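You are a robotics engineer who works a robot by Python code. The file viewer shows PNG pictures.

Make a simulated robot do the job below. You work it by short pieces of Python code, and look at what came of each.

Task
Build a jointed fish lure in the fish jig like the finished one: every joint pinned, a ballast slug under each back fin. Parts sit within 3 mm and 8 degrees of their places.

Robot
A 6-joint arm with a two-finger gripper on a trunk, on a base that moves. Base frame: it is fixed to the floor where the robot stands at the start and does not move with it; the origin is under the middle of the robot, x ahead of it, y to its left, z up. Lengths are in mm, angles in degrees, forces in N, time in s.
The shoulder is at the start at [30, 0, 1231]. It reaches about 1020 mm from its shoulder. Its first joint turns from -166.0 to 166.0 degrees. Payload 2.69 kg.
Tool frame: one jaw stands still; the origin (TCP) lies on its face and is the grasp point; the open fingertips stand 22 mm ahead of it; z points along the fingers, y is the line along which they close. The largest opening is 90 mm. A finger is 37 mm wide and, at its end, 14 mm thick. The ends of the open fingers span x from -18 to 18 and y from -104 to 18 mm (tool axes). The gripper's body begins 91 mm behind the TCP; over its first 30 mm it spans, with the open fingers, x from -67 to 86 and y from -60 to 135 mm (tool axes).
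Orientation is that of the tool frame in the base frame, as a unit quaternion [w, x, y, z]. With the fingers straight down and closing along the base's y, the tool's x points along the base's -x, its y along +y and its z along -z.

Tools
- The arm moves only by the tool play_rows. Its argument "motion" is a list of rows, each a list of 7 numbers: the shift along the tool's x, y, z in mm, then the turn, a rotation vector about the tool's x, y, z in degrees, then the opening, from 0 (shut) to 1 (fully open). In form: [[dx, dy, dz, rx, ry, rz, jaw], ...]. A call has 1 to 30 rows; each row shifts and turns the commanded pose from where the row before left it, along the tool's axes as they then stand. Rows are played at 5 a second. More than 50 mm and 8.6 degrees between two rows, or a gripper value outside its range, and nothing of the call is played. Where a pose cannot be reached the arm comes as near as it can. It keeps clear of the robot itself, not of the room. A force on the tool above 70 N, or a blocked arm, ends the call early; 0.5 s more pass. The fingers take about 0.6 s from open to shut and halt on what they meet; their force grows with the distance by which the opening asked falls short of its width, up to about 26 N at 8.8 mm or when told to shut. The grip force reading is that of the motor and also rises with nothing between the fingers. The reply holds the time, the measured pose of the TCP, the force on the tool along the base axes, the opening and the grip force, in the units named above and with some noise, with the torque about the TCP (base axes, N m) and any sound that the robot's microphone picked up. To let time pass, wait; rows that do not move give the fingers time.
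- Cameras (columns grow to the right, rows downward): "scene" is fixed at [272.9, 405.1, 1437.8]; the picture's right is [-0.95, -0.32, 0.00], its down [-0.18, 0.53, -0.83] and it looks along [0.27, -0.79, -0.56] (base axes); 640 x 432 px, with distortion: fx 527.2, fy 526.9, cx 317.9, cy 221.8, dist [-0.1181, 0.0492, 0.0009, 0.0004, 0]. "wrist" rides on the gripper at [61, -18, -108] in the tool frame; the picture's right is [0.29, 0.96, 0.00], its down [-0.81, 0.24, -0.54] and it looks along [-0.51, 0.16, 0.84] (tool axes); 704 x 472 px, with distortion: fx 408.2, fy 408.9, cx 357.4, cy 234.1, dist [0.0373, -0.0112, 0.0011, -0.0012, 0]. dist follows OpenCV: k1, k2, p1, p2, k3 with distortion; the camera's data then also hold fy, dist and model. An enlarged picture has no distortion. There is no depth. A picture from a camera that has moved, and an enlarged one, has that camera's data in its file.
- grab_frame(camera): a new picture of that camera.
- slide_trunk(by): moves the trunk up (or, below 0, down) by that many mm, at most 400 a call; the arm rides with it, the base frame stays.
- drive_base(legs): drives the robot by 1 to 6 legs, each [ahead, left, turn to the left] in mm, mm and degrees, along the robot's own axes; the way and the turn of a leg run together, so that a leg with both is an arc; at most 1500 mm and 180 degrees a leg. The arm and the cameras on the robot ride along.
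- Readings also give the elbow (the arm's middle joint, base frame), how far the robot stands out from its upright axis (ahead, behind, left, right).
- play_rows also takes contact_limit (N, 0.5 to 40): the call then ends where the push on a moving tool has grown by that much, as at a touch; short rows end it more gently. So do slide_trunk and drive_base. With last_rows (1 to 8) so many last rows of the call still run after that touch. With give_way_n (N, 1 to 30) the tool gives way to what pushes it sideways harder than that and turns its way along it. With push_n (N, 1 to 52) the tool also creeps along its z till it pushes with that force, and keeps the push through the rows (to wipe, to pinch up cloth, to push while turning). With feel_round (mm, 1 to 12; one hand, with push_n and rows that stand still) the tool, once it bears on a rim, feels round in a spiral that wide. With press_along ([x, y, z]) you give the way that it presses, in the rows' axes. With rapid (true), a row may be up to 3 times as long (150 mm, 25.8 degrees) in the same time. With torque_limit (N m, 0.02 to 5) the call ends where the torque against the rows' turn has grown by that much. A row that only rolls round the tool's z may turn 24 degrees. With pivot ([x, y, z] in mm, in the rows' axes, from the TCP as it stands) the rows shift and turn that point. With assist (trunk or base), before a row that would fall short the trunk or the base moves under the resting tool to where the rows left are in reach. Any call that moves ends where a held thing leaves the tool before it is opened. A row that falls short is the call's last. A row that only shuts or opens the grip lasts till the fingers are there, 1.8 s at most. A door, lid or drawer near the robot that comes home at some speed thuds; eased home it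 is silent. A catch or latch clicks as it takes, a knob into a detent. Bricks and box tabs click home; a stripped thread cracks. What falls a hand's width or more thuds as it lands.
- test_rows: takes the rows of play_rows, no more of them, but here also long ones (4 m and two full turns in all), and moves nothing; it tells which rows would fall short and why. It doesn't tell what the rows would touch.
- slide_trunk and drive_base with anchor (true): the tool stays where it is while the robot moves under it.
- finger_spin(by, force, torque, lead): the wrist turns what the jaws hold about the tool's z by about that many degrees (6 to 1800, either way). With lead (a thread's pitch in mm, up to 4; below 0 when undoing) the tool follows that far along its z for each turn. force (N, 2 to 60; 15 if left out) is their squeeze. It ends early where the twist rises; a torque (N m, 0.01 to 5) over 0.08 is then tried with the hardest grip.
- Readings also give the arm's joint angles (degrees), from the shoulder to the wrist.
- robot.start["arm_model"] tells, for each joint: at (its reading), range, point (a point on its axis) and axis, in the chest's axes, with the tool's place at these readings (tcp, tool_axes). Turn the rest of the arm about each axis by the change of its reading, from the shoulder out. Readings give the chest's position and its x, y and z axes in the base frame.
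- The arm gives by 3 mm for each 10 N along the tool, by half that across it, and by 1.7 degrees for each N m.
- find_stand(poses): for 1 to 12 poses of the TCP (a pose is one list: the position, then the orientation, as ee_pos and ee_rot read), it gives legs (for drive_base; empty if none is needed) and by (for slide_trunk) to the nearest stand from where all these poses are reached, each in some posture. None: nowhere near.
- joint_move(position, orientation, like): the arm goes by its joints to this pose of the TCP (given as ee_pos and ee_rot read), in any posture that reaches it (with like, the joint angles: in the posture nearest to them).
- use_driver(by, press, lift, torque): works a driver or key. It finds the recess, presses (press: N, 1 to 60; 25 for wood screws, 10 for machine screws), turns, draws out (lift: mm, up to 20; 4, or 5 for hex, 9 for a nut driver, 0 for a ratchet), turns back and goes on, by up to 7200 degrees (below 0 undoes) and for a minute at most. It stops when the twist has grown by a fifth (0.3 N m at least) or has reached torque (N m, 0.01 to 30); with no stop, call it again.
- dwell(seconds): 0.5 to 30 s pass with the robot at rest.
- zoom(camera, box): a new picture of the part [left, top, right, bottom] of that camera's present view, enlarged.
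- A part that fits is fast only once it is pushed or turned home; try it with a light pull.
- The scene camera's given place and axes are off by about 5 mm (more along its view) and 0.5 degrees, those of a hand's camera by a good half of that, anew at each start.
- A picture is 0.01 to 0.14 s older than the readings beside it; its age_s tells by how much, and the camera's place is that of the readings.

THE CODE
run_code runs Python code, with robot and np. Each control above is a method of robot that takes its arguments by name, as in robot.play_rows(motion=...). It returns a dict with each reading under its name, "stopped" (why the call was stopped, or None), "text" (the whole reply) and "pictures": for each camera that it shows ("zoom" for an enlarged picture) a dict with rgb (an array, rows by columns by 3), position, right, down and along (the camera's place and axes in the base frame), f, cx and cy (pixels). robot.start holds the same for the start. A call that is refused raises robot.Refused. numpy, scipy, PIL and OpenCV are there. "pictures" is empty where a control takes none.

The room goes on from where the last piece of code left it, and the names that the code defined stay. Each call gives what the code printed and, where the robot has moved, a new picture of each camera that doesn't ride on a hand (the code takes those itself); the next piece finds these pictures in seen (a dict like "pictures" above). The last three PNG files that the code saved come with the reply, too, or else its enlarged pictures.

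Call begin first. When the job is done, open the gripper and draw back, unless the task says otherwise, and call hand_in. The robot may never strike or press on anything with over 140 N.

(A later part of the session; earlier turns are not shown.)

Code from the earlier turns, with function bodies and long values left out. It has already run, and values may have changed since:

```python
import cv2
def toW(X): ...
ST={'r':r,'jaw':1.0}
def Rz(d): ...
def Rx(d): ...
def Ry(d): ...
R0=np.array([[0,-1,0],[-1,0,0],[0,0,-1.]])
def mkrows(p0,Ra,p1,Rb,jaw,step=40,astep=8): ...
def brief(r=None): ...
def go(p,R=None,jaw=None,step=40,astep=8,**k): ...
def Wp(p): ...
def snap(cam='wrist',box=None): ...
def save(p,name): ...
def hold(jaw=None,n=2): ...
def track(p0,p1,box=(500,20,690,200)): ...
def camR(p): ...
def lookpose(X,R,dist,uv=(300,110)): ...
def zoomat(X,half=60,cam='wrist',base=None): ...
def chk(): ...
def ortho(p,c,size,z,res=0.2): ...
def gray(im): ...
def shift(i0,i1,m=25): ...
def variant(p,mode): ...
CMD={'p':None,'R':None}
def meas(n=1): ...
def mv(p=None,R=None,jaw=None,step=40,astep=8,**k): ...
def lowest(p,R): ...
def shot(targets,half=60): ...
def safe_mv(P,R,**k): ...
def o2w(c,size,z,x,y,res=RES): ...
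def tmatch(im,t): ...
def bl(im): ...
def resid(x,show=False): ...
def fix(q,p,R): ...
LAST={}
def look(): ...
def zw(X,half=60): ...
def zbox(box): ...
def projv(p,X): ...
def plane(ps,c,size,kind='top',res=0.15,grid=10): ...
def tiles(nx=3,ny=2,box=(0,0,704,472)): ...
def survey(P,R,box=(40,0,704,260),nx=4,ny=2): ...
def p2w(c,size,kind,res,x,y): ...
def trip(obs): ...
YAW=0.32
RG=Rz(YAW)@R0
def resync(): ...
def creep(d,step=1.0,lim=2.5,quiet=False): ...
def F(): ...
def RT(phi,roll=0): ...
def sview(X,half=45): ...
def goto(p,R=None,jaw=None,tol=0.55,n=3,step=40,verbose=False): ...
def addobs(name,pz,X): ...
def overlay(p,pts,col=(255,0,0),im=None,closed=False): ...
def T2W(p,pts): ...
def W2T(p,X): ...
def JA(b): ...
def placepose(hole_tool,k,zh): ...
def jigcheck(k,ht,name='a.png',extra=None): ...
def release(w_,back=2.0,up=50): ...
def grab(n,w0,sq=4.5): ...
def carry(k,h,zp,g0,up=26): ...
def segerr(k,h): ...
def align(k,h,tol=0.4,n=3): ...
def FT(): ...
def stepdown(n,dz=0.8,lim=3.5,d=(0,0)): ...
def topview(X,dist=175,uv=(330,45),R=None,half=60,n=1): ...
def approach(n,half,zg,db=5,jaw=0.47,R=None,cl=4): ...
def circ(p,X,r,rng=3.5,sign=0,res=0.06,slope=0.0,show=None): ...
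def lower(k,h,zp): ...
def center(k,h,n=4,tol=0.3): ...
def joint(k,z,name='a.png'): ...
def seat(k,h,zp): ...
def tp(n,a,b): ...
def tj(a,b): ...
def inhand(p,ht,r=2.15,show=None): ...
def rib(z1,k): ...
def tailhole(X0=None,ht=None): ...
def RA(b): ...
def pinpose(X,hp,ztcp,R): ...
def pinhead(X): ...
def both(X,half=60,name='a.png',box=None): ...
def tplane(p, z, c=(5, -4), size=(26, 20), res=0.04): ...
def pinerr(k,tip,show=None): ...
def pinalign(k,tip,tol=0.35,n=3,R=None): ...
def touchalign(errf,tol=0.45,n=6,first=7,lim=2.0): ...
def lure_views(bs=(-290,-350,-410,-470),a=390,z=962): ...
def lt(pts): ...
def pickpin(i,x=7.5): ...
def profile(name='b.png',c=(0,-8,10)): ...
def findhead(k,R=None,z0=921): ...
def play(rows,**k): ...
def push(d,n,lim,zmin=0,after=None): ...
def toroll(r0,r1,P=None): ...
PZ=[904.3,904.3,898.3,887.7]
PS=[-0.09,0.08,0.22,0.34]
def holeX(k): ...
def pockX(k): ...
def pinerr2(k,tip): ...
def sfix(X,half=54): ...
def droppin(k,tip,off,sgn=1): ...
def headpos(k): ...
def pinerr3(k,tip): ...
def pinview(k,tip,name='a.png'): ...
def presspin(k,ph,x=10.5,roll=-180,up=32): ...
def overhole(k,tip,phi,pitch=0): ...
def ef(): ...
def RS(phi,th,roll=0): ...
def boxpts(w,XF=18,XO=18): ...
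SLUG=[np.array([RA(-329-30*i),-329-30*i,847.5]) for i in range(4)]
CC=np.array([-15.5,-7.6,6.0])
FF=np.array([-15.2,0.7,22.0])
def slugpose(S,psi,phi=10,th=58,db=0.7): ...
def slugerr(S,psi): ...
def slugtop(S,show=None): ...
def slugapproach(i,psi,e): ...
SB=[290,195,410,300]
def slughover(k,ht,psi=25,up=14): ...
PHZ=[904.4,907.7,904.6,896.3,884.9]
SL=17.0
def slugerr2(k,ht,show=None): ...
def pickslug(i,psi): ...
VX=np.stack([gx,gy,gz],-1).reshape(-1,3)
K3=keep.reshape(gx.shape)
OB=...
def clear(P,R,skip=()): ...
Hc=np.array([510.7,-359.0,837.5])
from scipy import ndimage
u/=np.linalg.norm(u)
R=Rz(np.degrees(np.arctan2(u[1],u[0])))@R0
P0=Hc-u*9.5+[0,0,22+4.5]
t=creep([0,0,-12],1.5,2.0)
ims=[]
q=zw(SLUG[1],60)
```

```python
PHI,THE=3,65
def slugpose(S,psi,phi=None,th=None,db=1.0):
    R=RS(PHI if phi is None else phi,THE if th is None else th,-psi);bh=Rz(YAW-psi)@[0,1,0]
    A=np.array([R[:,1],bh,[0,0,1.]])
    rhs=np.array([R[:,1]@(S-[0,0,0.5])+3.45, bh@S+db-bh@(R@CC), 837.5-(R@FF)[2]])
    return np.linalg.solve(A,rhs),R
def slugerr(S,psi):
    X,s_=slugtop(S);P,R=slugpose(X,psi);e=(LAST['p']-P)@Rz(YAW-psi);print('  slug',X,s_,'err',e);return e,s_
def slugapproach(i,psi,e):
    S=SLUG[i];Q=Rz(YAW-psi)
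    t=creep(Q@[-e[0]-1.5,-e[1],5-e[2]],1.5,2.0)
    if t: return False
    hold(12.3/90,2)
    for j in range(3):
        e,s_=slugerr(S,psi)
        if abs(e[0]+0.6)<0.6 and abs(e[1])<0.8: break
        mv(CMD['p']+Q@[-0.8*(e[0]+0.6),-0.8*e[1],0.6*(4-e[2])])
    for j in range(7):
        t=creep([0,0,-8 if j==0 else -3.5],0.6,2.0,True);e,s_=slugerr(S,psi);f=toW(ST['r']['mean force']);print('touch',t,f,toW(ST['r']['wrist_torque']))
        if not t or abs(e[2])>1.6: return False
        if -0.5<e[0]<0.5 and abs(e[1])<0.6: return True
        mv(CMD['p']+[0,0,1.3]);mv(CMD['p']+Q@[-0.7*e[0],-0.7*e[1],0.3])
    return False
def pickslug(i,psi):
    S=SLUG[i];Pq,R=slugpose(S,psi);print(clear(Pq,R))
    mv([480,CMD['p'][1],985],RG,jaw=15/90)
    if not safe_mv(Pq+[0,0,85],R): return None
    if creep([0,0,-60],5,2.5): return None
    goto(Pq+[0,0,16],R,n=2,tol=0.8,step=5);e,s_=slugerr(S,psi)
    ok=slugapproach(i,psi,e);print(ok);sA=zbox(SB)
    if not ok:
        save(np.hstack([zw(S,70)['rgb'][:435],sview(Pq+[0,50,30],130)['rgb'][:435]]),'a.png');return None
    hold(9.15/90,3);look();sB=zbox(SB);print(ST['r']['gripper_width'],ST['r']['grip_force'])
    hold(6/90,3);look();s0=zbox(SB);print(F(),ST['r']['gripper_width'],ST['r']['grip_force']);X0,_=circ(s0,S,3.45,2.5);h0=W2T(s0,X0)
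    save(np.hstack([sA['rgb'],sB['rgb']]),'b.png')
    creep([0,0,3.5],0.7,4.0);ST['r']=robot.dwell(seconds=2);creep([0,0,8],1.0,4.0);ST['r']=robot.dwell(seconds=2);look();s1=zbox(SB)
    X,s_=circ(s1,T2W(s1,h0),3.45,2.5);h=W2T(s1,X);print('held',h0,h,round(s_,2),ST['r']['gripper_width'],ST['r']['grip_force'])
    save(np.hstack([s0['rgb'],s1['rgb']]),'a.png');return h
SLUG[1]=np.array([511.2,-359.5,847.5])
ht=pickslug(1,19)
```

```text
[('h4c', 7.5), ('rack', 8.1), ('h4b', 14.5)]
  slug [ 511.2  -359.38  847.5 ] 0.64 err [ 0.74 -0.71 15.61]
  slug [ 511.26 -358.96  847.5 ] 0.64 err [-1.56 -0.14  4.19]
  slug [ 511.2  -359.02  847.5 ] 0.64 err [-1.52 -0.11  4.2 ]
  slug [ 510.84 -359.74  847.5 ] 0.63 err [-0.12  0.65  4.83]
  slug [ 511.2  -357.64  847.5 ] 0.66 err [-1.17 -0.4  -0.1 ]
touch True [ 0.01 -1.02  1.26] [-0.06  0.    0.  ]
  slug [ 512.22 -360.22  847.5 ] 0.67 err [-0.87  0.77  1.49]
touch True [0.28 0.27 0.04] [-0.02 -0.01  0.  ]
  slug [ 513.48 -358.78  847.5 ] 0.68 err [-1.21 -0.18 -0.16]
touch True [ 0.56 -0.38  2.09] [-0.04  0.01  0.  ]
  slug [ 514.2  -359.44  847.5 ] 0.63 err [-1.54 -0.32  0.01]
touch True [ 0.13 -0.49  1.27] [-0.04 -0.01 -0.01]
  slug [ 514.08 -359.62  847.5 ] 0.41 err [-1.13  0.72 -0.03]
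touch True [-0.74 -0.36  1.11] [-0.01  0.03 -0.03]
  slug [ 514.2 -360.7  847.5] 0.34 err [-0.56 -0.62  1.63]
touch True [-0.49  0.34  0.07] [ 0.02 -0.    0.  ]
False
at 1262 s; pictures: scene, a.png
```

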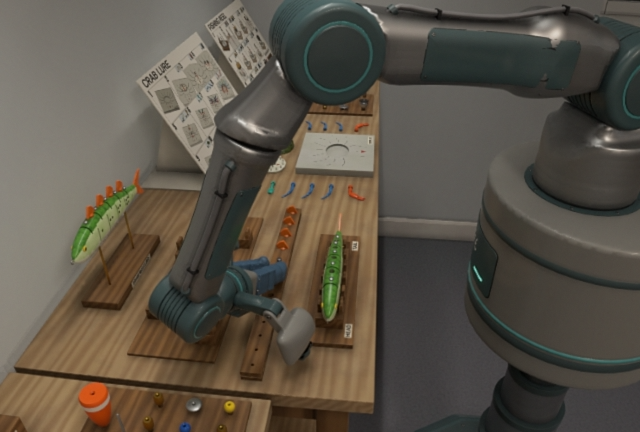

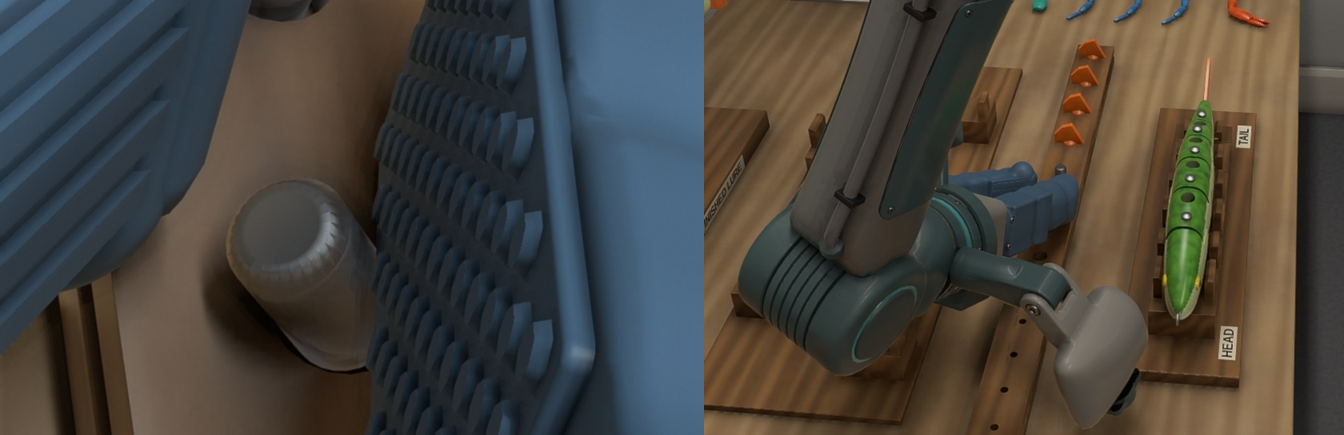

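```python
mv(CMD['p']+Rz(-19)@[-2.5,0,1.5],jaw=17/90);creep([0,0,22],2,4);mv(CMD['p']+[0,0,60],step=15);mv([493,-345,925],RG,jaw=0.5);look()
for i in(1,2):
    q=zw(SLUG[i],60);print(i,circ(q,SLUG[i],3.45,6))
q=zw(SLUG[1],60);save(np.hstack([plane(q,[510.5,-359,847.5],(30,30),'top',0.07,5),sview(SLUG[1],54)['rgb'][:428]]),'a.png')
```

```text
1 (array([ 515.7, -359.8,  847.5]), 0.46040841937065125)
2 (array([ 510.89, -388.28,  847.5 ]), 0.7104254961013794)
at 1270 s; pictures: scene, a.png
```

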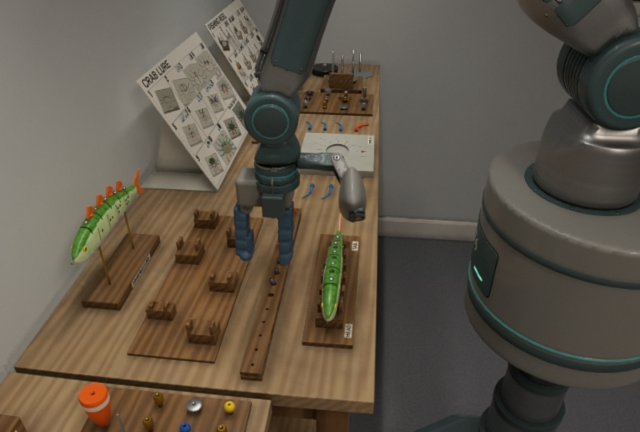

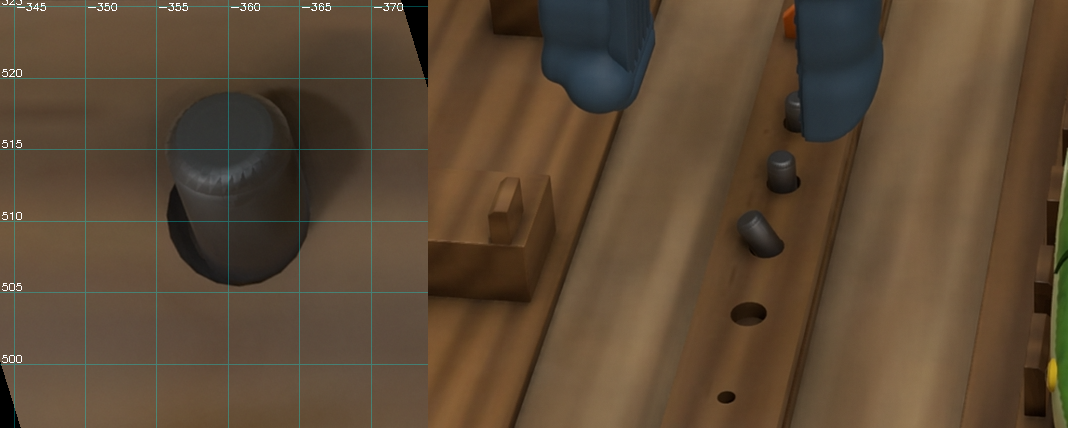

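```python
def rightslug(i,Xtop):
    Hc=np.array([RA(-329-30*i)+0.1,-329.0-30*i,837.5]);u=(Hc-Xtop)*[1,1,0];d0=np.linalg.norm(u);u/=d0
    az=np.degrees(np.arctan2(u[1],u[0]));az=az-360 if az>60 else az;R=Rz(az)@R0
    mv([CMD['p'][0],CMD['p'][1],960],jaw=50/90);toroll(0,az)
    P0=Hc-u*(d0+7)+[0,0,22+4.0]
    mv(P0+[0,0,40],R);goto(P0+[0,0,12],R,n=2,tol=0.7,step=15);t=creep([0,0,-12],1.5,2.0)
    for j in range(8):
        look();q=zw(SLUG[i],60);X,s_=circ(q,Hc+[0,0,10]-u*2.5,3.45,4.5);g=(Hc-LAST['p'])@u;print(round(g,1),X,round(s_,2),round((Hc-X)@u,1),F())
        if ((Hc-X)@u<0.7 and s_>0.55) or g<4.4: break
        creep(u*(2.5 if j==0 else 1.2)+[0,0,0.3],0.6,2.0)
    mv(CMD['p']-u*2+[0,0,2]);mv(CMD['p']+[0,0,90],step=10);toroll(az,0);mv([493,Hc[1]+14,925],RG,jaw=0.5);look()
    for k in(i,i+1):
        if k<4: print(k,circ(zw(SLUG[k],60),SLUG[k],3.45,4))
    q=zw(SLUG[i],60);save(np.hstack([plane(q,[510.5,Hc[1],847.5],(30,30),'top',0.07,5),sview(SLUG[i],54)['rgb'][:428]]),'a.png')
rightslug(1,np.array([516.0,-360.0,847.5]))
```

```text
11.8 [ 515.65 -357.85  847.5 ] 0.4 4.6 [-0.1   0.17  0.08]
11.8 [ 517.09 -357.31  847.5 ] 0.4 5.9 [-0.35  0.16 -0.17]
9.9 [ 516.37 -357.25  847.5 ] 0.39 5.2 [-0.07  0.04 -0.07]
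8.1 [ 515.77 -356.65  847.5 ] 0.39 4.5 [-0.25  0.39  0.05]
6.7 [ 513.55 -358.69  847.5 ] 0.55 2.7 [ 0.37 -0.17 -0.35]
5.2 [ 510.13 -358.57  847.5 ] 0.63 -0.7 [0.04 0.21 0.14]
1 (array([ 509.46, -358.9 ,  847.5 ]), 0.7442405223846436)
2 (array([ 510.71, -388.04,  847.5 ]), 0.7200852632522583)
at 1305 s; pictures: scene, a.png
```

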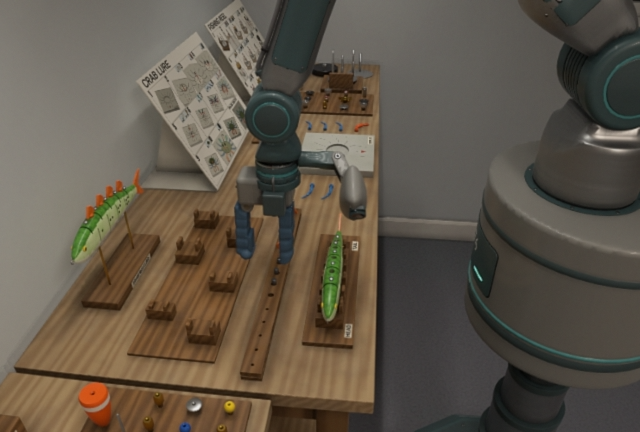

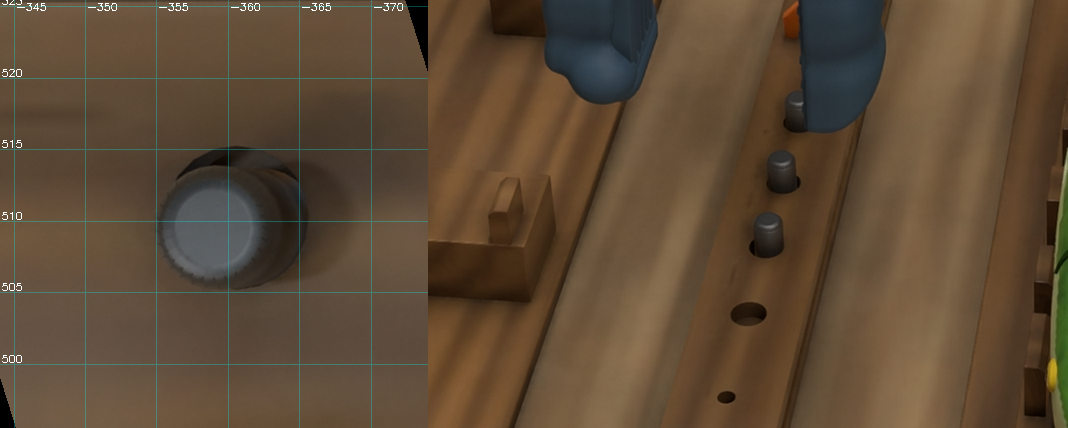

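```python
def slugpose(S,psi,phi=None,th=None,db=1.0):
    R=RS(PHI if phi is None else phi,THE if th is None else th,-psi);bh=Rz(YAW-psi)@[0,1,0]
    A=np.array([R[:,1],bh,[0,0,1.]])
    rhs=np.array([R[:,1]@(S-[0,0,0.5])+4.7, bh@S+db-bh@(R@CC), 837.5-(R@FF)[2]])
    return np.linalg.solve(A,rhs),R
def slugapproach(i,psi,e):
    S=SLUG[i];Q=Rz(YAW-psi)
    t=creep(Q@[-e[0]-1.0,-e[1],6.5-e[2]],1.5,2.0)
    if t: return False
    for j in range(3):
        e,s_=slugerr(S,psi)
        if abs(e[0]+0.6)<0.6 and abs(e[1])<0.8: break
        mv(CMD['p']+Q@[-0.7*(e[0]+0.6),-0.7*e[1],0.6*(6-e[2])+(0.4 if j%2 else -0.4)])
    adv=0
    for j in range(6):
        t=creep([0,0,-10 if j==0 else -3.5],0.6,2.0,True);e,s_=slugerr(S,psi);f=toW(ST['r']['mean force']);print('touch',t,f)
        if not t or abs(e[2])>1.9: return False
        if (-0.7<e[0]<0.6 or (adv>0.9 and -1.2<e[0]<0.6)) and abs(e[1])<0.75: return True
        da=-0.6*e[0] if adv<=0.9 or e[0]>0 else 0;adv+=da
        mv(CMD['p']+[0,0,1.3]);mv(CMD['p']+Q@[da,-0.6*e[1],0.3])
    return False
def pickslug(i,psi):
    S=SLUG[i];Pq,R=slugpose(S,psi);print(clear(Pq,R))
    mv([480,CMD['p'][1],985],RG,jaw=15.5/90)
    if not safe_mv(Pq+[0,0,85],R): return None
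    if creep([0,0,-60],5,2.5): return None
    goto(Pq+[0,0,16],R,n=2,tol=0.8,step=5);e,s_=slugerr(S,psi)
    ok=slugapproach(i,psi,e);print(ok);sA=zbox(SB)
    if not ok:
        save(np.hstack([zw(S,70)['rgb'][:435],sview(Pq+[0,50,30],130)['rgb'][:435]]),'a.png');return None
    hold(12.3/90,2);hold(9.15/90,3);look();sB=zbox(SB);print(ST['r']['gripper_width'],ST['r']['grip_force']);e,s_=slugerr(S,psi)
    hold(6/90,3);look();s0=zbox(SB);print(F(),ST['r']['gripper_width'],ST['r']['grip_force']);X0,_=circ(s0,S,3.45,2.5);h0=W2T(s0,X0)
    save(np.hstack([sA['rgb'],sB['rgb']]),'b.png')
    creep([0,0,3.5],0.7,4.0);ST['r']=robot.dwell(seconds=2);creep([0,0,8],1.0,4.0);ST['r']=robot.dwell(seconds=2);look();s1=zbox(SB)
    X,s_=circ(s1,T2W(s1,h0),3.45,2.5);h=W2T(s1,X);print('held',h0,h,round(s_,2),ST['r']['gripper_width'],ST['r']['grip_force'])
    save(np.hstack([s0['rgb'],s1['rgb']]),'a.png');return h
SLUG[1]=np.array([509.9,-359.5,847.5])
ht=pickslug(1,19)
```

```text
[('rack', 7.5), ('h4c', 9.3), ('nose', 14.3)]
  slug [ 509.78 -358.96  847.5 ] 0.65 err [ 0.65 -0.66 16.25]
  slug [ 508.7 -358.3  847.5] 0.66 err [-0.66  0.45  5.57]
  slug [ 509.9 -358.9  847.5] 0.68 err [-1.26  1.17  0.56]
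touch True [ 0.18 -0.89  1.41]
  slug [ 509.36 -359.44  847.5 ] 0.67 err [-1.24  0.4   0.58]
touch True [-0.46  0.66  1.19]
  slug [ 509.06 -358.9   847.5 ] 0.66 err [-0.26 -0.73  0.84]
touch False [0.8  0.47 1.08]
False
at 1329 s; pictures: scene, a.png
```

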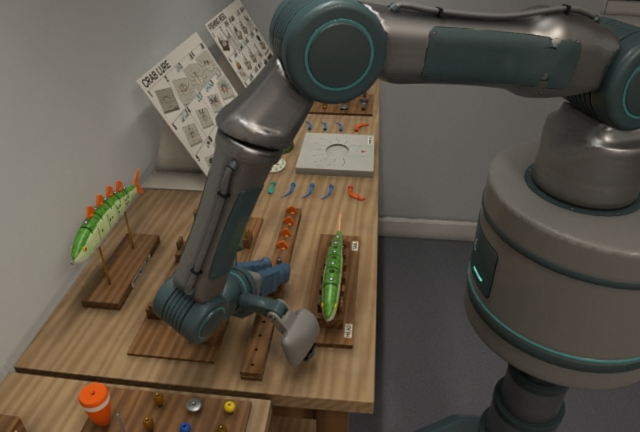

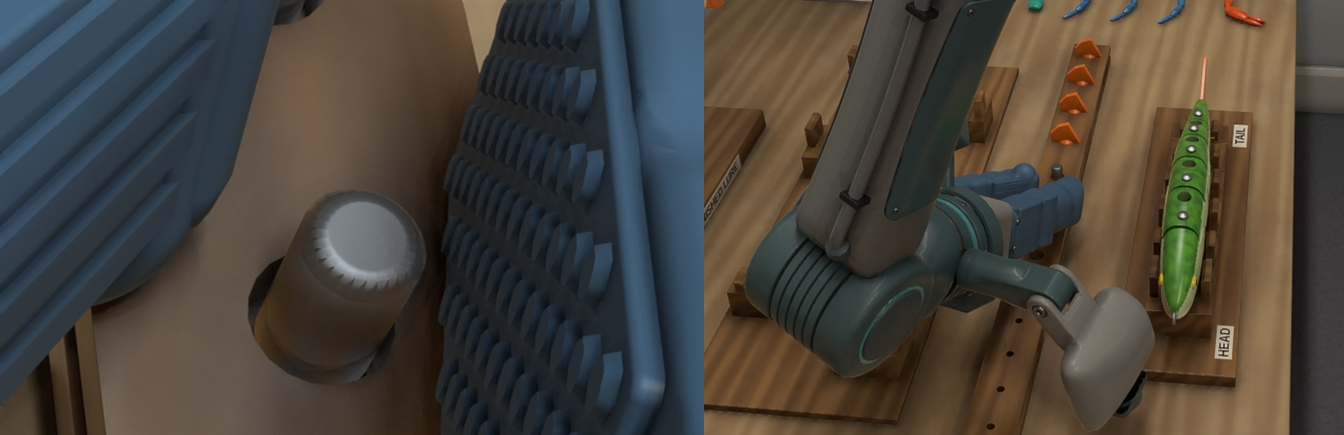

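```python
def slugtrim(i,psi,e,n=4):
    S=SLUG[i];Q=Rz(YAW-psi);adv=0
    for j in range(n):
        if -0.7<e[0]<0.6 and abs(e[1])<0.65: return True
        da=-0.6*e[0] if adv<=0.9 or e[0]>0 else 0;adv+=da
        mv(CMD['p']+[0,0,1.3]);mv(CMD['p']+Q@[da,-0.6*e[1],0.3]);t=creep([0,0,-4.5],0.6,2.0,True);e,s_=slugerr(S,psi);print('touch',t,toW(ST['r']['mean force']))
    return -0.7<e[0]<0.6 and abs(e[1])<0.65
def slugclose(i,psi):
    S=SLUG[i];sA=zbox(SB)
    hold(12.3/90,2);hold(9.15/90,3);look();sB=zbox(SB);print(ST['r']['gripper_width'],ST['r']['grip_force']);e,s_=slugerr(S,psi)
    hold(6/90,3);look();s0=zbox(SB);print(F(),ST['r']['gripper_width'],ST['r']['grip_force']);X0,_=circ(s0,S,3.45,2.5);h0=W2T(s0,X0)
    save(np.hstack([sA['rgb'],sB['rgb']]),'b.png')
    creep([0,0,3.5],0.7,4.0);ST['r']=robot.dwell(seconds=2);creep([0,0,8],1.0,4.0);ST['r']=robot.dwell(seconds=2);look();s1=zbox(SB)
    X,s_=circ(s1,T2W(s1,h0),3.45,2.5);h=W2T(s1,X);print('held',h0,h,round(s_,2),ST['r']['gripper_width'],ST['r']['grip_force'])
    save(np.hstack([s0['rgb'],s1['rgb']]),'a.png');return h
ok=slugtrim(1,19,np.array([-0.26,-0.73,0.84]));print(ok)
if ok: ht=slugclose(1,19)
```

```text
slug [ 509.18 -358.36  847.5 ] 0.67 err [-0.57 -0.16  0.54]
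touch True [-0.85  0.38  1.12]
True
9.8 0.0
  slug [ 509.   -358.48  847.5 ] 0.67 err [-0.12 -0.9   0.5 ]
[-0.05 -0.23  2.35] 7.6 4.7
held [-12.48  -3.2    5.62] [-12.48  -3.2    5.62] 0.62 7.6 5.1
at 1345 s; pictures: scene, b.png, a.png
```

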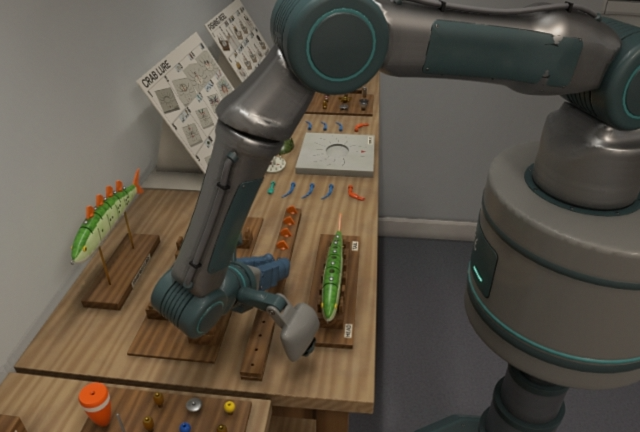

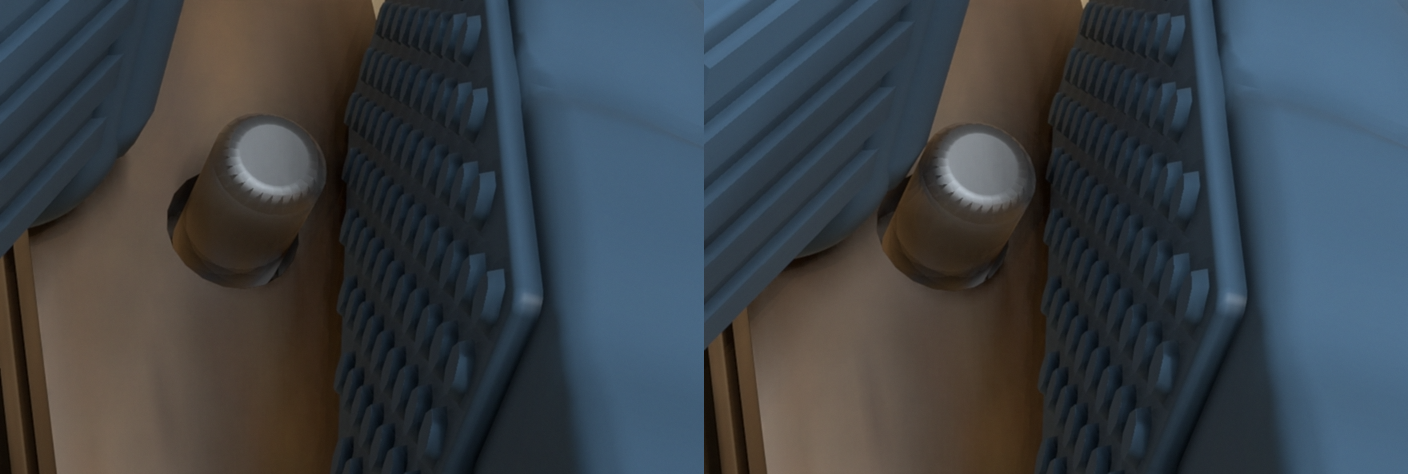

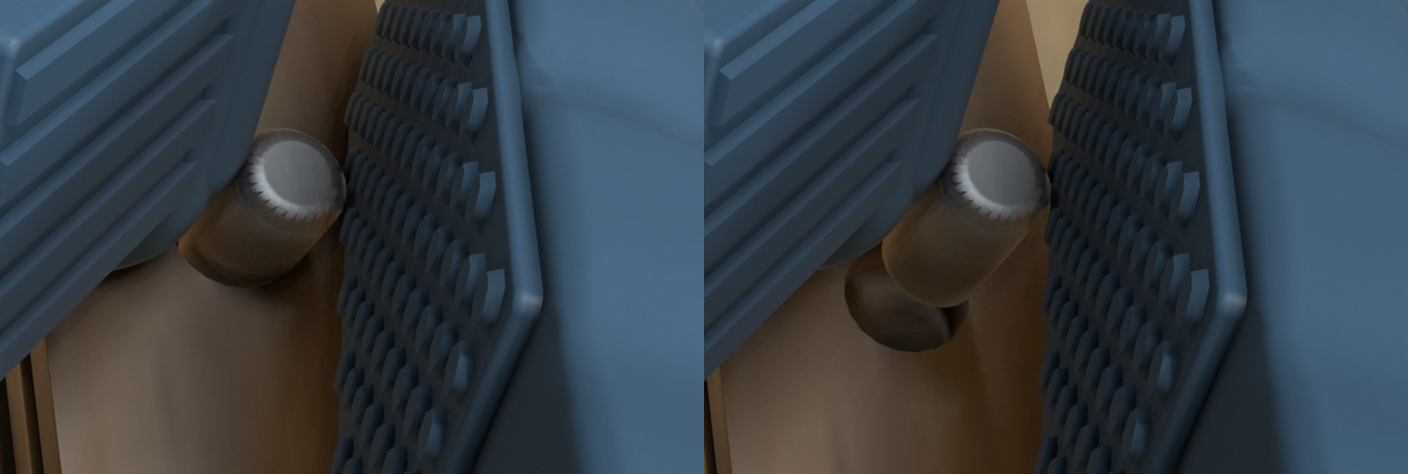

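```python
print(CMD['p'],ST['jaw']*90,ht,SB,OB,CC,FF)
look();q=zbox(SB);save(np.hstack([q['rgb'][:435],sview(T2W(q,ht),60)['rgb'][:435]]),'a.png')
```

```text
[ 504.76 -357.16  872.54] 6.0 [-12.48  -3.2    5.62] [290, 195, 410, 300] {'bench': (320, 900, -900, 200, 820), 'board': (573, 705, -575, -195, 827), 'rack': (494, 527, -610, -157, 838), 'jigplate': (366, 445, -532, -234, 830), 'jig': (383, 428, -480, -267, 870), 'nose': (394, 417, -265, -235, 890), 'head': (390, 420, -295, -265, 902), 'body': (390, 421, -400, -295, 910), 'rear': (392, 420, -520, -400, 899), 'hb': (663, 706, -570, -258, 867), 'fins': (499, 525, -596, -458, 858), 'other': (440, 900, -130, 200, 900), 'h2b': (578, 621, -250, -210, 848), 'h2c': (580, 619, -231, -212, 867), 'h4b': (578, 621, -372, -337, 848), 'h4c': (581, 618, -356, -338, 861), 'h1b': (580, 623, -505, -470, 848), 'h1c': (581, 622, -488, -469, 867)} [-15.5  -7.6   6. ] [-15.2   0.7  22. ]
at 1345 s; pictures: scene, a.png
```

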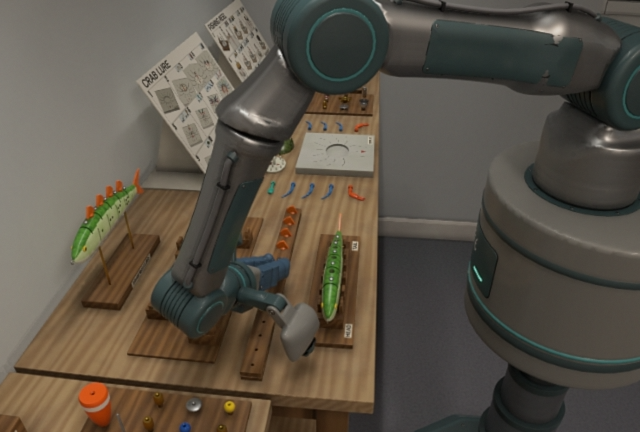

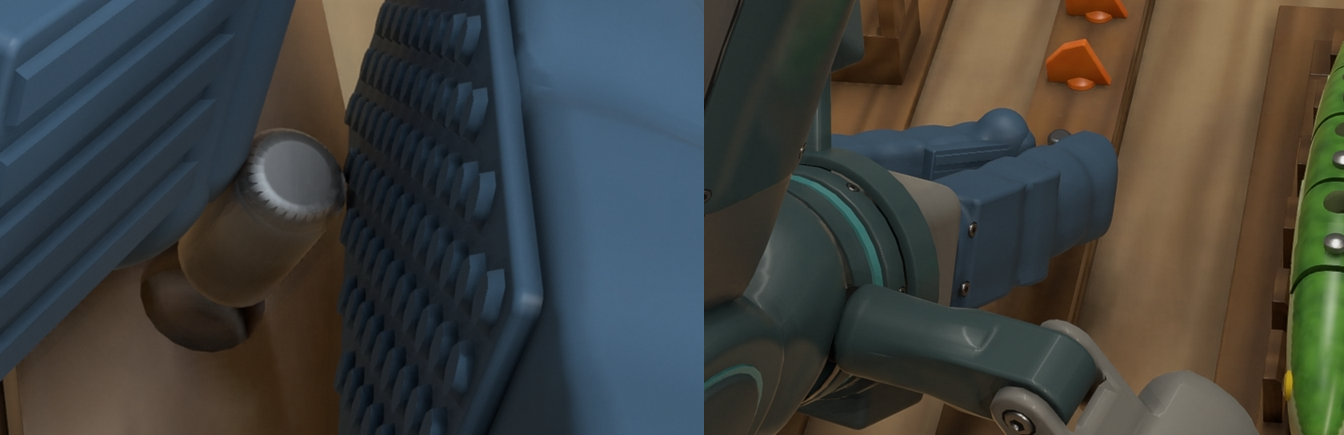

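```python
def slughover(k,ht,psi=25,up=14,phi=None,th=None):
    R=RS(PHI if phi is None else phi,THE if th is None else th,-psi);P=pockX(k)+[0,0,SL+up]-R@ht
    mv([CMD['p'][0],CMD['p'][1],max(975,CMD['p'][2])],step=10)
    t=robot.test_rows(motion=mkrows(CMD['p'],CMD['R'],P+[0,0,30],R,1,60,15))['text']
    if 'every row' not in t: print(t);return None
    mv(P+[0,0,30],R,step=12,astep=4);goto(P,R,n=2,tol=0.7,step=8);return R
for psi in (19,25,32):
    R=RS(PHI,THE,-psi);P=pockX(1)+[0,0,SL-6]-R@ht
    print(psi,P,clear(P,R),P+R@FF,R[:,1],R[:,2])
print(PZ,PS,PHZ)
```

```text
19 [ 403.3  -356.97  929.13] [('body', 5.6), ('head', 22.1), ('nose', 35.7)] [ 397.16 -369.17  906.13] [-0.95  0.32  0.05] [-0.31 -0.85 -0.42]
25 [ 403.38 -356.73  929.13] [('body', 8.5), ('head', 23.6), ('nose', 38.0)] [ 396.   -368.21  906.13] [-0.91  0.42  0.05] [-0.4  -0.81 -0.42]
32 [ 403.5  -356.45  929.13] [('body', 9.3), ('head', 28.6), ('nose', 43.1)] [ 394.78 -366.95  906.13] [-0.85  0.52  0.05] [-0.49 -0.76 -0.42]
[904.3, 904.3, 898.3, 887.7] [-0.09, 0.08, 0.22, 0.34] [904.4, 907.7, 904.6, 896.3, 884.9]
at 1345 s; pictures: none, as the robot has not moved
```

```python
R=slughover(1,ht,psi=25,up=14)
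sh=[];res=slugerr2(1,ht,show=sh)
q=zw(pockX(1)+[0,6,3],70)
save(np.hstack([q['rgb'][:435],sview(pockX(1)+[0,0,12],54)['rgb'][:435]]),'a.png')
save(np.hstack([cv2.resize(s,(330,330)) for s in sh]),'b.png')
print(ST['r']['gripper_width'],ST['r']['grip_force'])
```

```text
top [-12.49  -3.25   5.6 ] 0.74 bot-top [ 0.78 -1.5 ] 0.39 | pocket [0.25 1.62] 0.59 | via pin [-0.29  1.02] 0.78 | gap 14.4
7.6 4.9
at 1354 s; pictures: scene, a.png, b.png
```

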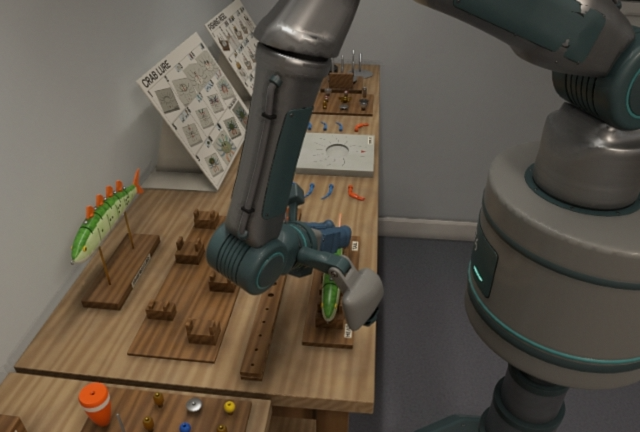

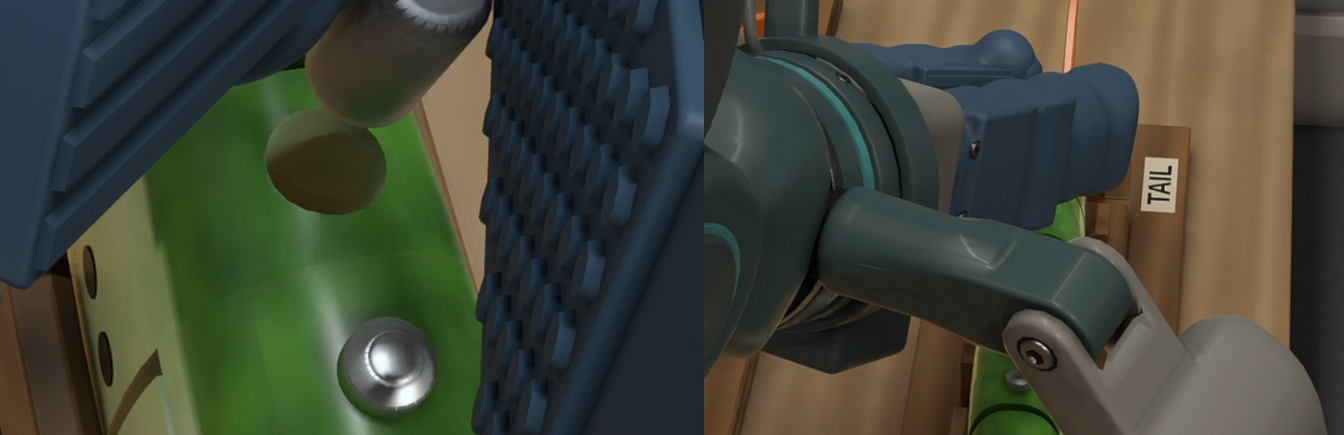

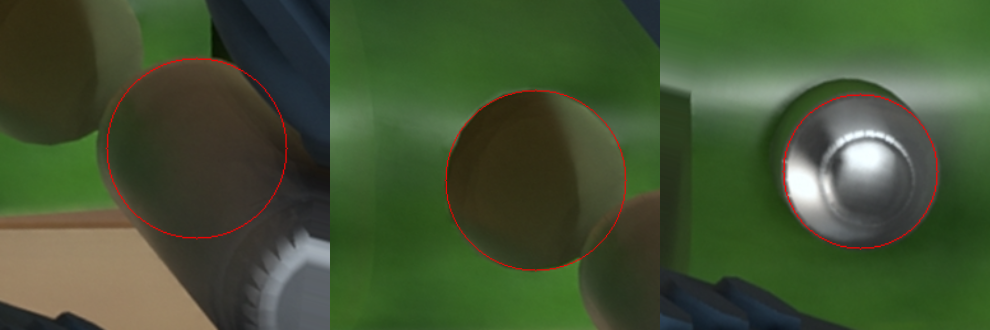

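```python
R=RS(9.5,65,-25);P=pockX(1)+[0,0,SL-8]-R@ht;print(clear(P,R))
P=pockX(1)+[0,-1.0,SL+6]-R@ht
goto(P,R,n=1,tol=0.7,step=3)
def slugerr3(k,ht,L=14,show=None):
    look();Pk=pockX(k);zz=zw(Pk+[0,6,5],70)
    Xt,st=circ(zbox(SB),T2W(zz,ht),3.45,2);Xb,sb=circ(zz,Xt-[0,0,L],4.25,2.5,show=show)
    Xp,sp=circ(zz,Pk-[0,0,0.7],4.95,2.5,slope=PS[k],show=show);H=holeX(k).copy();H[2]=PHZ[k];Xh,sh_=circ(zz,H,3.55,2.5,show=show)
    e=(Xt-Xp)[:2];eh=(Xt-Xh-(Pk-H))[:2]
    print('  top',W2T(zz,Xt),round(st,2),'bot-top',(Xb-Xt)[:2],round(sb,2),'| pocket',e,round(sp,2),'| via pin',eh,round(sh_,2),'| gap',round(Xt[2]-L-Pk[2],1))
    LAST['zz']=zz
    return e,sp,eh,Xt[2]-L-Pk[2]
sh=[];res=slugerr3(1,ht,show=sh)
save(np.hstack([LAST['zz']['rgb'][:435],sview(pockX(1)+[0,0,12],54)['rgb'][:435]]),'a.png')
save(np.hstack([cv2.resize(s,(330,330)) for s in sh]),'b.png')
```

```text
[('body', 7.4), ('head', 23.5), ('nose', 37.9)]
  top [-12.48  -3.2    5.62] 0.75 bot-top [0.24 0.48] 0.4 | pocket [0.91 0.25] 0.42 | via pin [ 0.07 -0.17] 0.83 | gap 9.6
at 1357 s; pictures: scene, a.png, b.png
```

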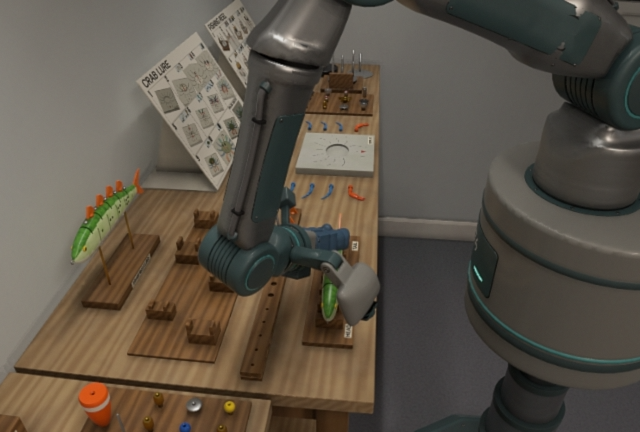

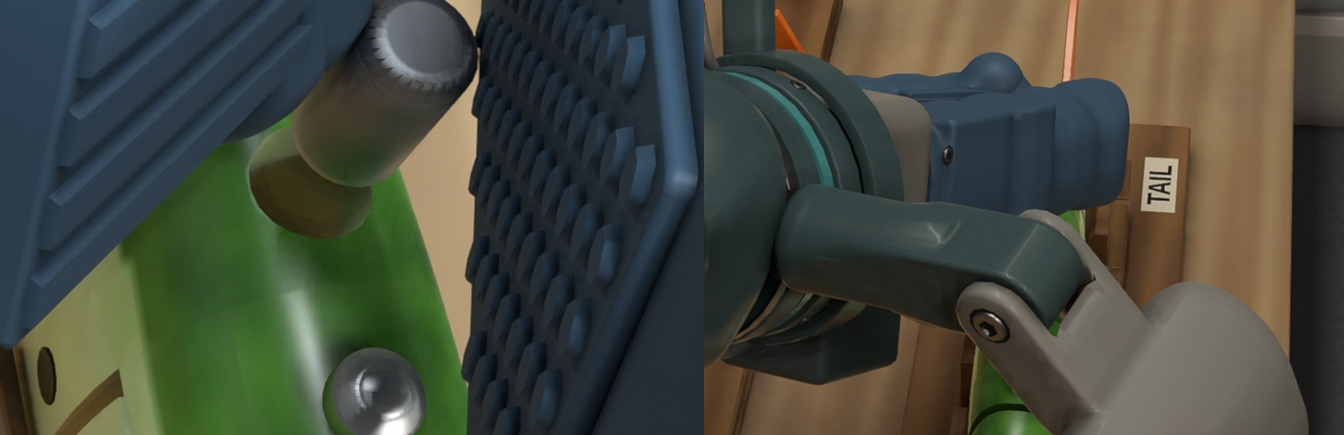

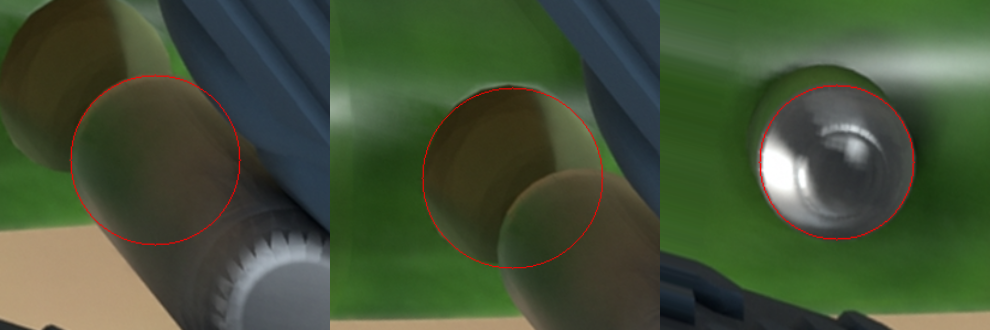

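```python
t=creep([-0.5,0,-7.5],1.0,1.8)
sh=[];res=slugerr3(1,ht,show=sh)
save(np.hstack([LAST['zz']['rgb'][:435],sview(pockX(1)+[0,0,12],54)['rgb'][:435]]),'a.png')
save(np.hstack([cv2.resize(s,(330,330)) for s in sh]),'b.png')
```

```text
top [-12.48  -3.2    5.62] 0.74 bot-top [0.24 0.54] 0.44 | pocket [ 0.06 -1.03] 0.45 | via pin [-0.84 -1.45] 0.76 | gap 1.3
at 1359 s; pictures: scene, a.png, b.png
```

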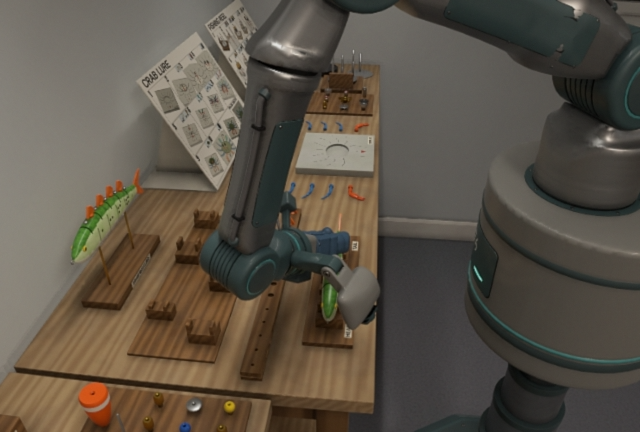

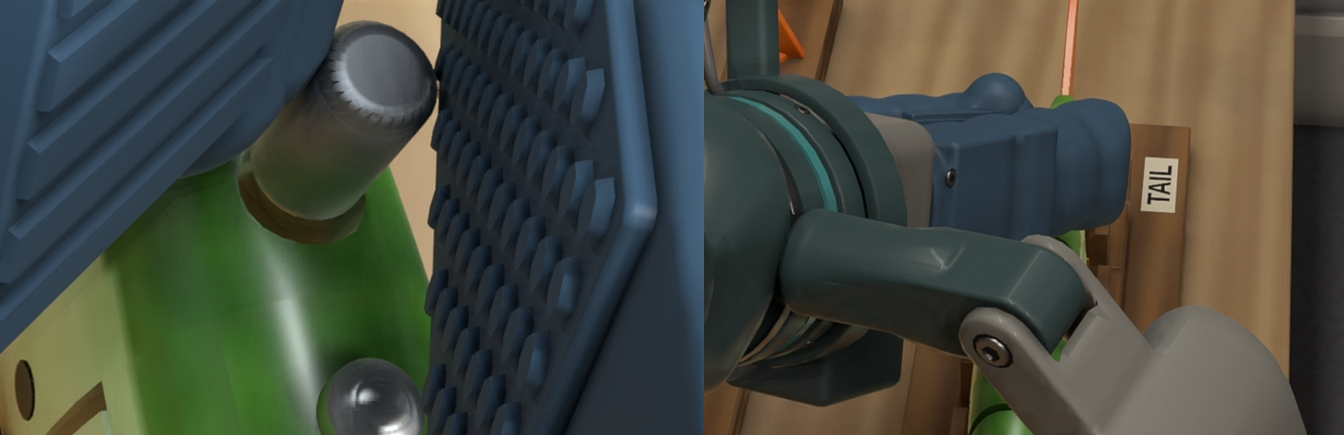

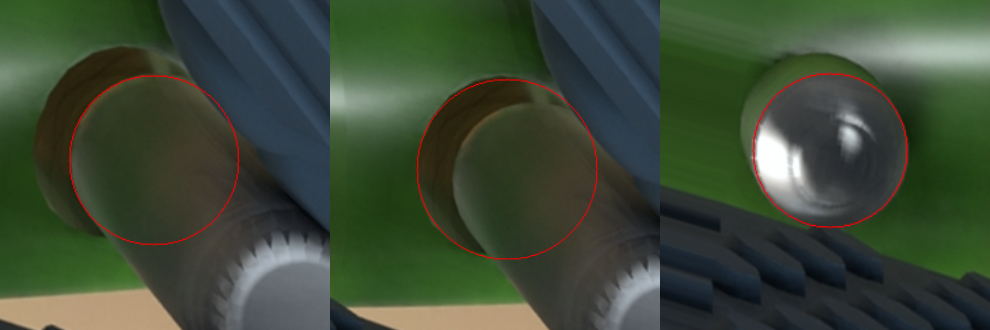

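```python
mv(CMD['p']+[0.2,0.9,0])
sh=[];res=slugerr3(1,ht,show=sh)
e=0.6*res[0]+0.4*res[2]
if np.abs(e).max()<0.7:
    t=creep([0,0,-7],0.7,1.8)
    sh=[];res=slugerr3(1,ht,show=sh);print(F())
save(np.hstack([LAST['zz']['rgb'][:435],sview(pockX(1)+[0,0,12],54)['rgb'][:435]]),'a.png')
```

```text
top [-12.48  -3.2    5.62] 0.74 bot-top [0.3  0.48] 0.43 | pocket [0.5  0.41] 0.36 | via pin [-0.4  -0.07] 0.78 | gap 2.0
  top [-12.5   -3.17   5.58] 0.73 bot-top [-2.46 -2.28] 0.33 | pocket [1.52 1.44] 0.3 | via pin [0.14 1.02] 0.43 | gap -5.2
[-0.25 -0.13 -0.08]
at 1364 s; pictures: scene, a.png
```

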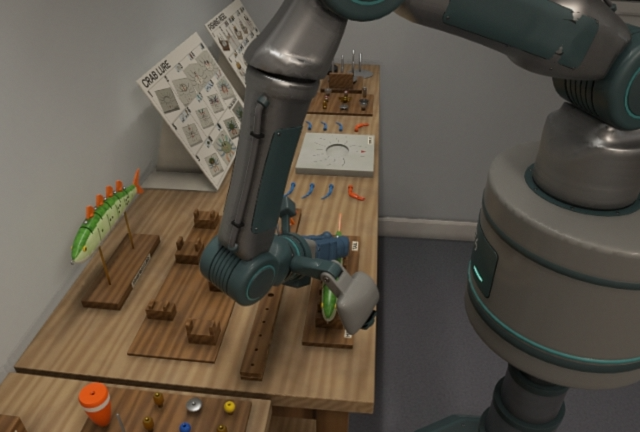

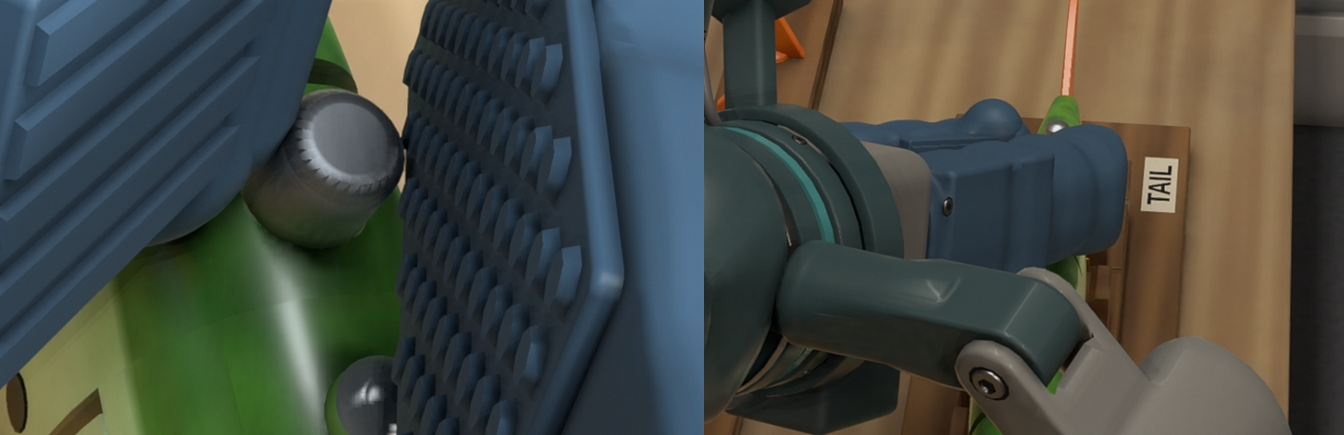

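```python
hold(13/90,3);look();qa=zw(pockX(1)+[0,6,5],70)
mv(CMD['p']+[-1.0,0.5,2.5]);look();qb=zw(pockX(1)+[0,6,5],70);print(F())
save(np.hstack([qa['rgb'][:435],qb['rgb'][:435]]),'a.png')
```

```text
[0.04 0.06 0.33]
at 1367 s; pictures: scene, a.png
```

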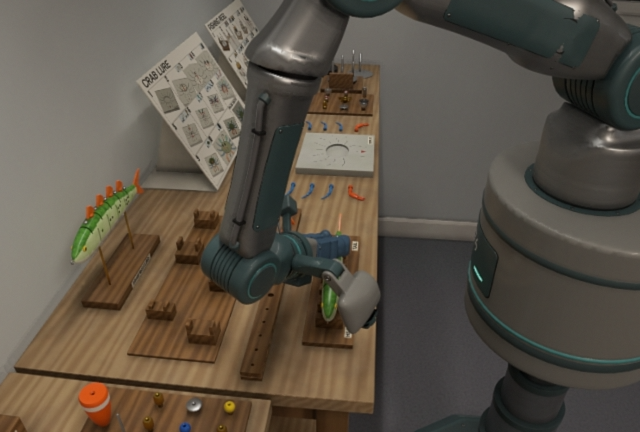

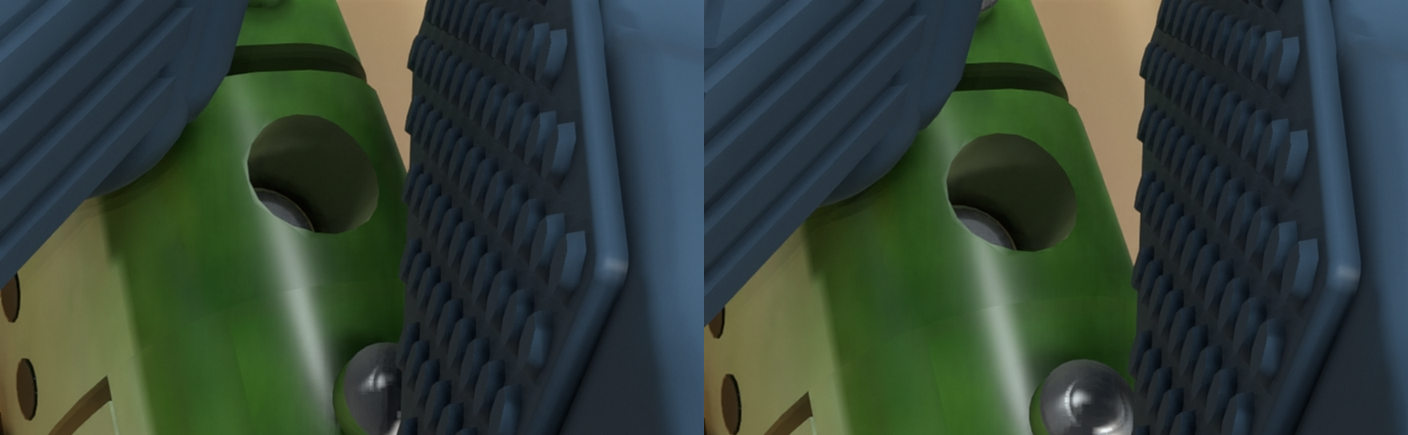

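```python
mv(CMD['p']+[0,0,50],step=10)
mv([CMD['p'][0],CMD['p'][1],990],RG,step=20)
ht2=pickslug(2,27);print(ht2)
```

```text
[('h4c', 5.2), ('rack', 9.8), ('h4b', 13.1)]
  slug [ 510.47 -387.56  847.5 ] 0.65 err [ 1.05 -1.06 15.98]
  slug [ 510.47 -388.4   847.5 ] 0.67 err [-0.69  0.7   7.55]
  slug [ 510.71 -388.34  847.5 ] 0.69 err [-1.83  1.46  0.58]
touch True [-0.35  0.44  0.98]
  slug [ 510.95 -388.52  847.5 ] 0.66 err [-0.69  0.03 -0.49]
touch True [-0.42  0.69  0.66]
True
9.3 0.0
  slug [ 509.75 -387.98  847.5 ] 0.67 err [ 0.52  0.24 -0.27]
[-0.05  0.56  0.71] 7.8 6.8
held [-11.53  -3.19   5.16] [-11.53  -3.19   5.16] 0.67 7.8 6.5
[-11.53  -3.19   5.16]
at 1403 s; pictures: scene, b.png, a.png
```

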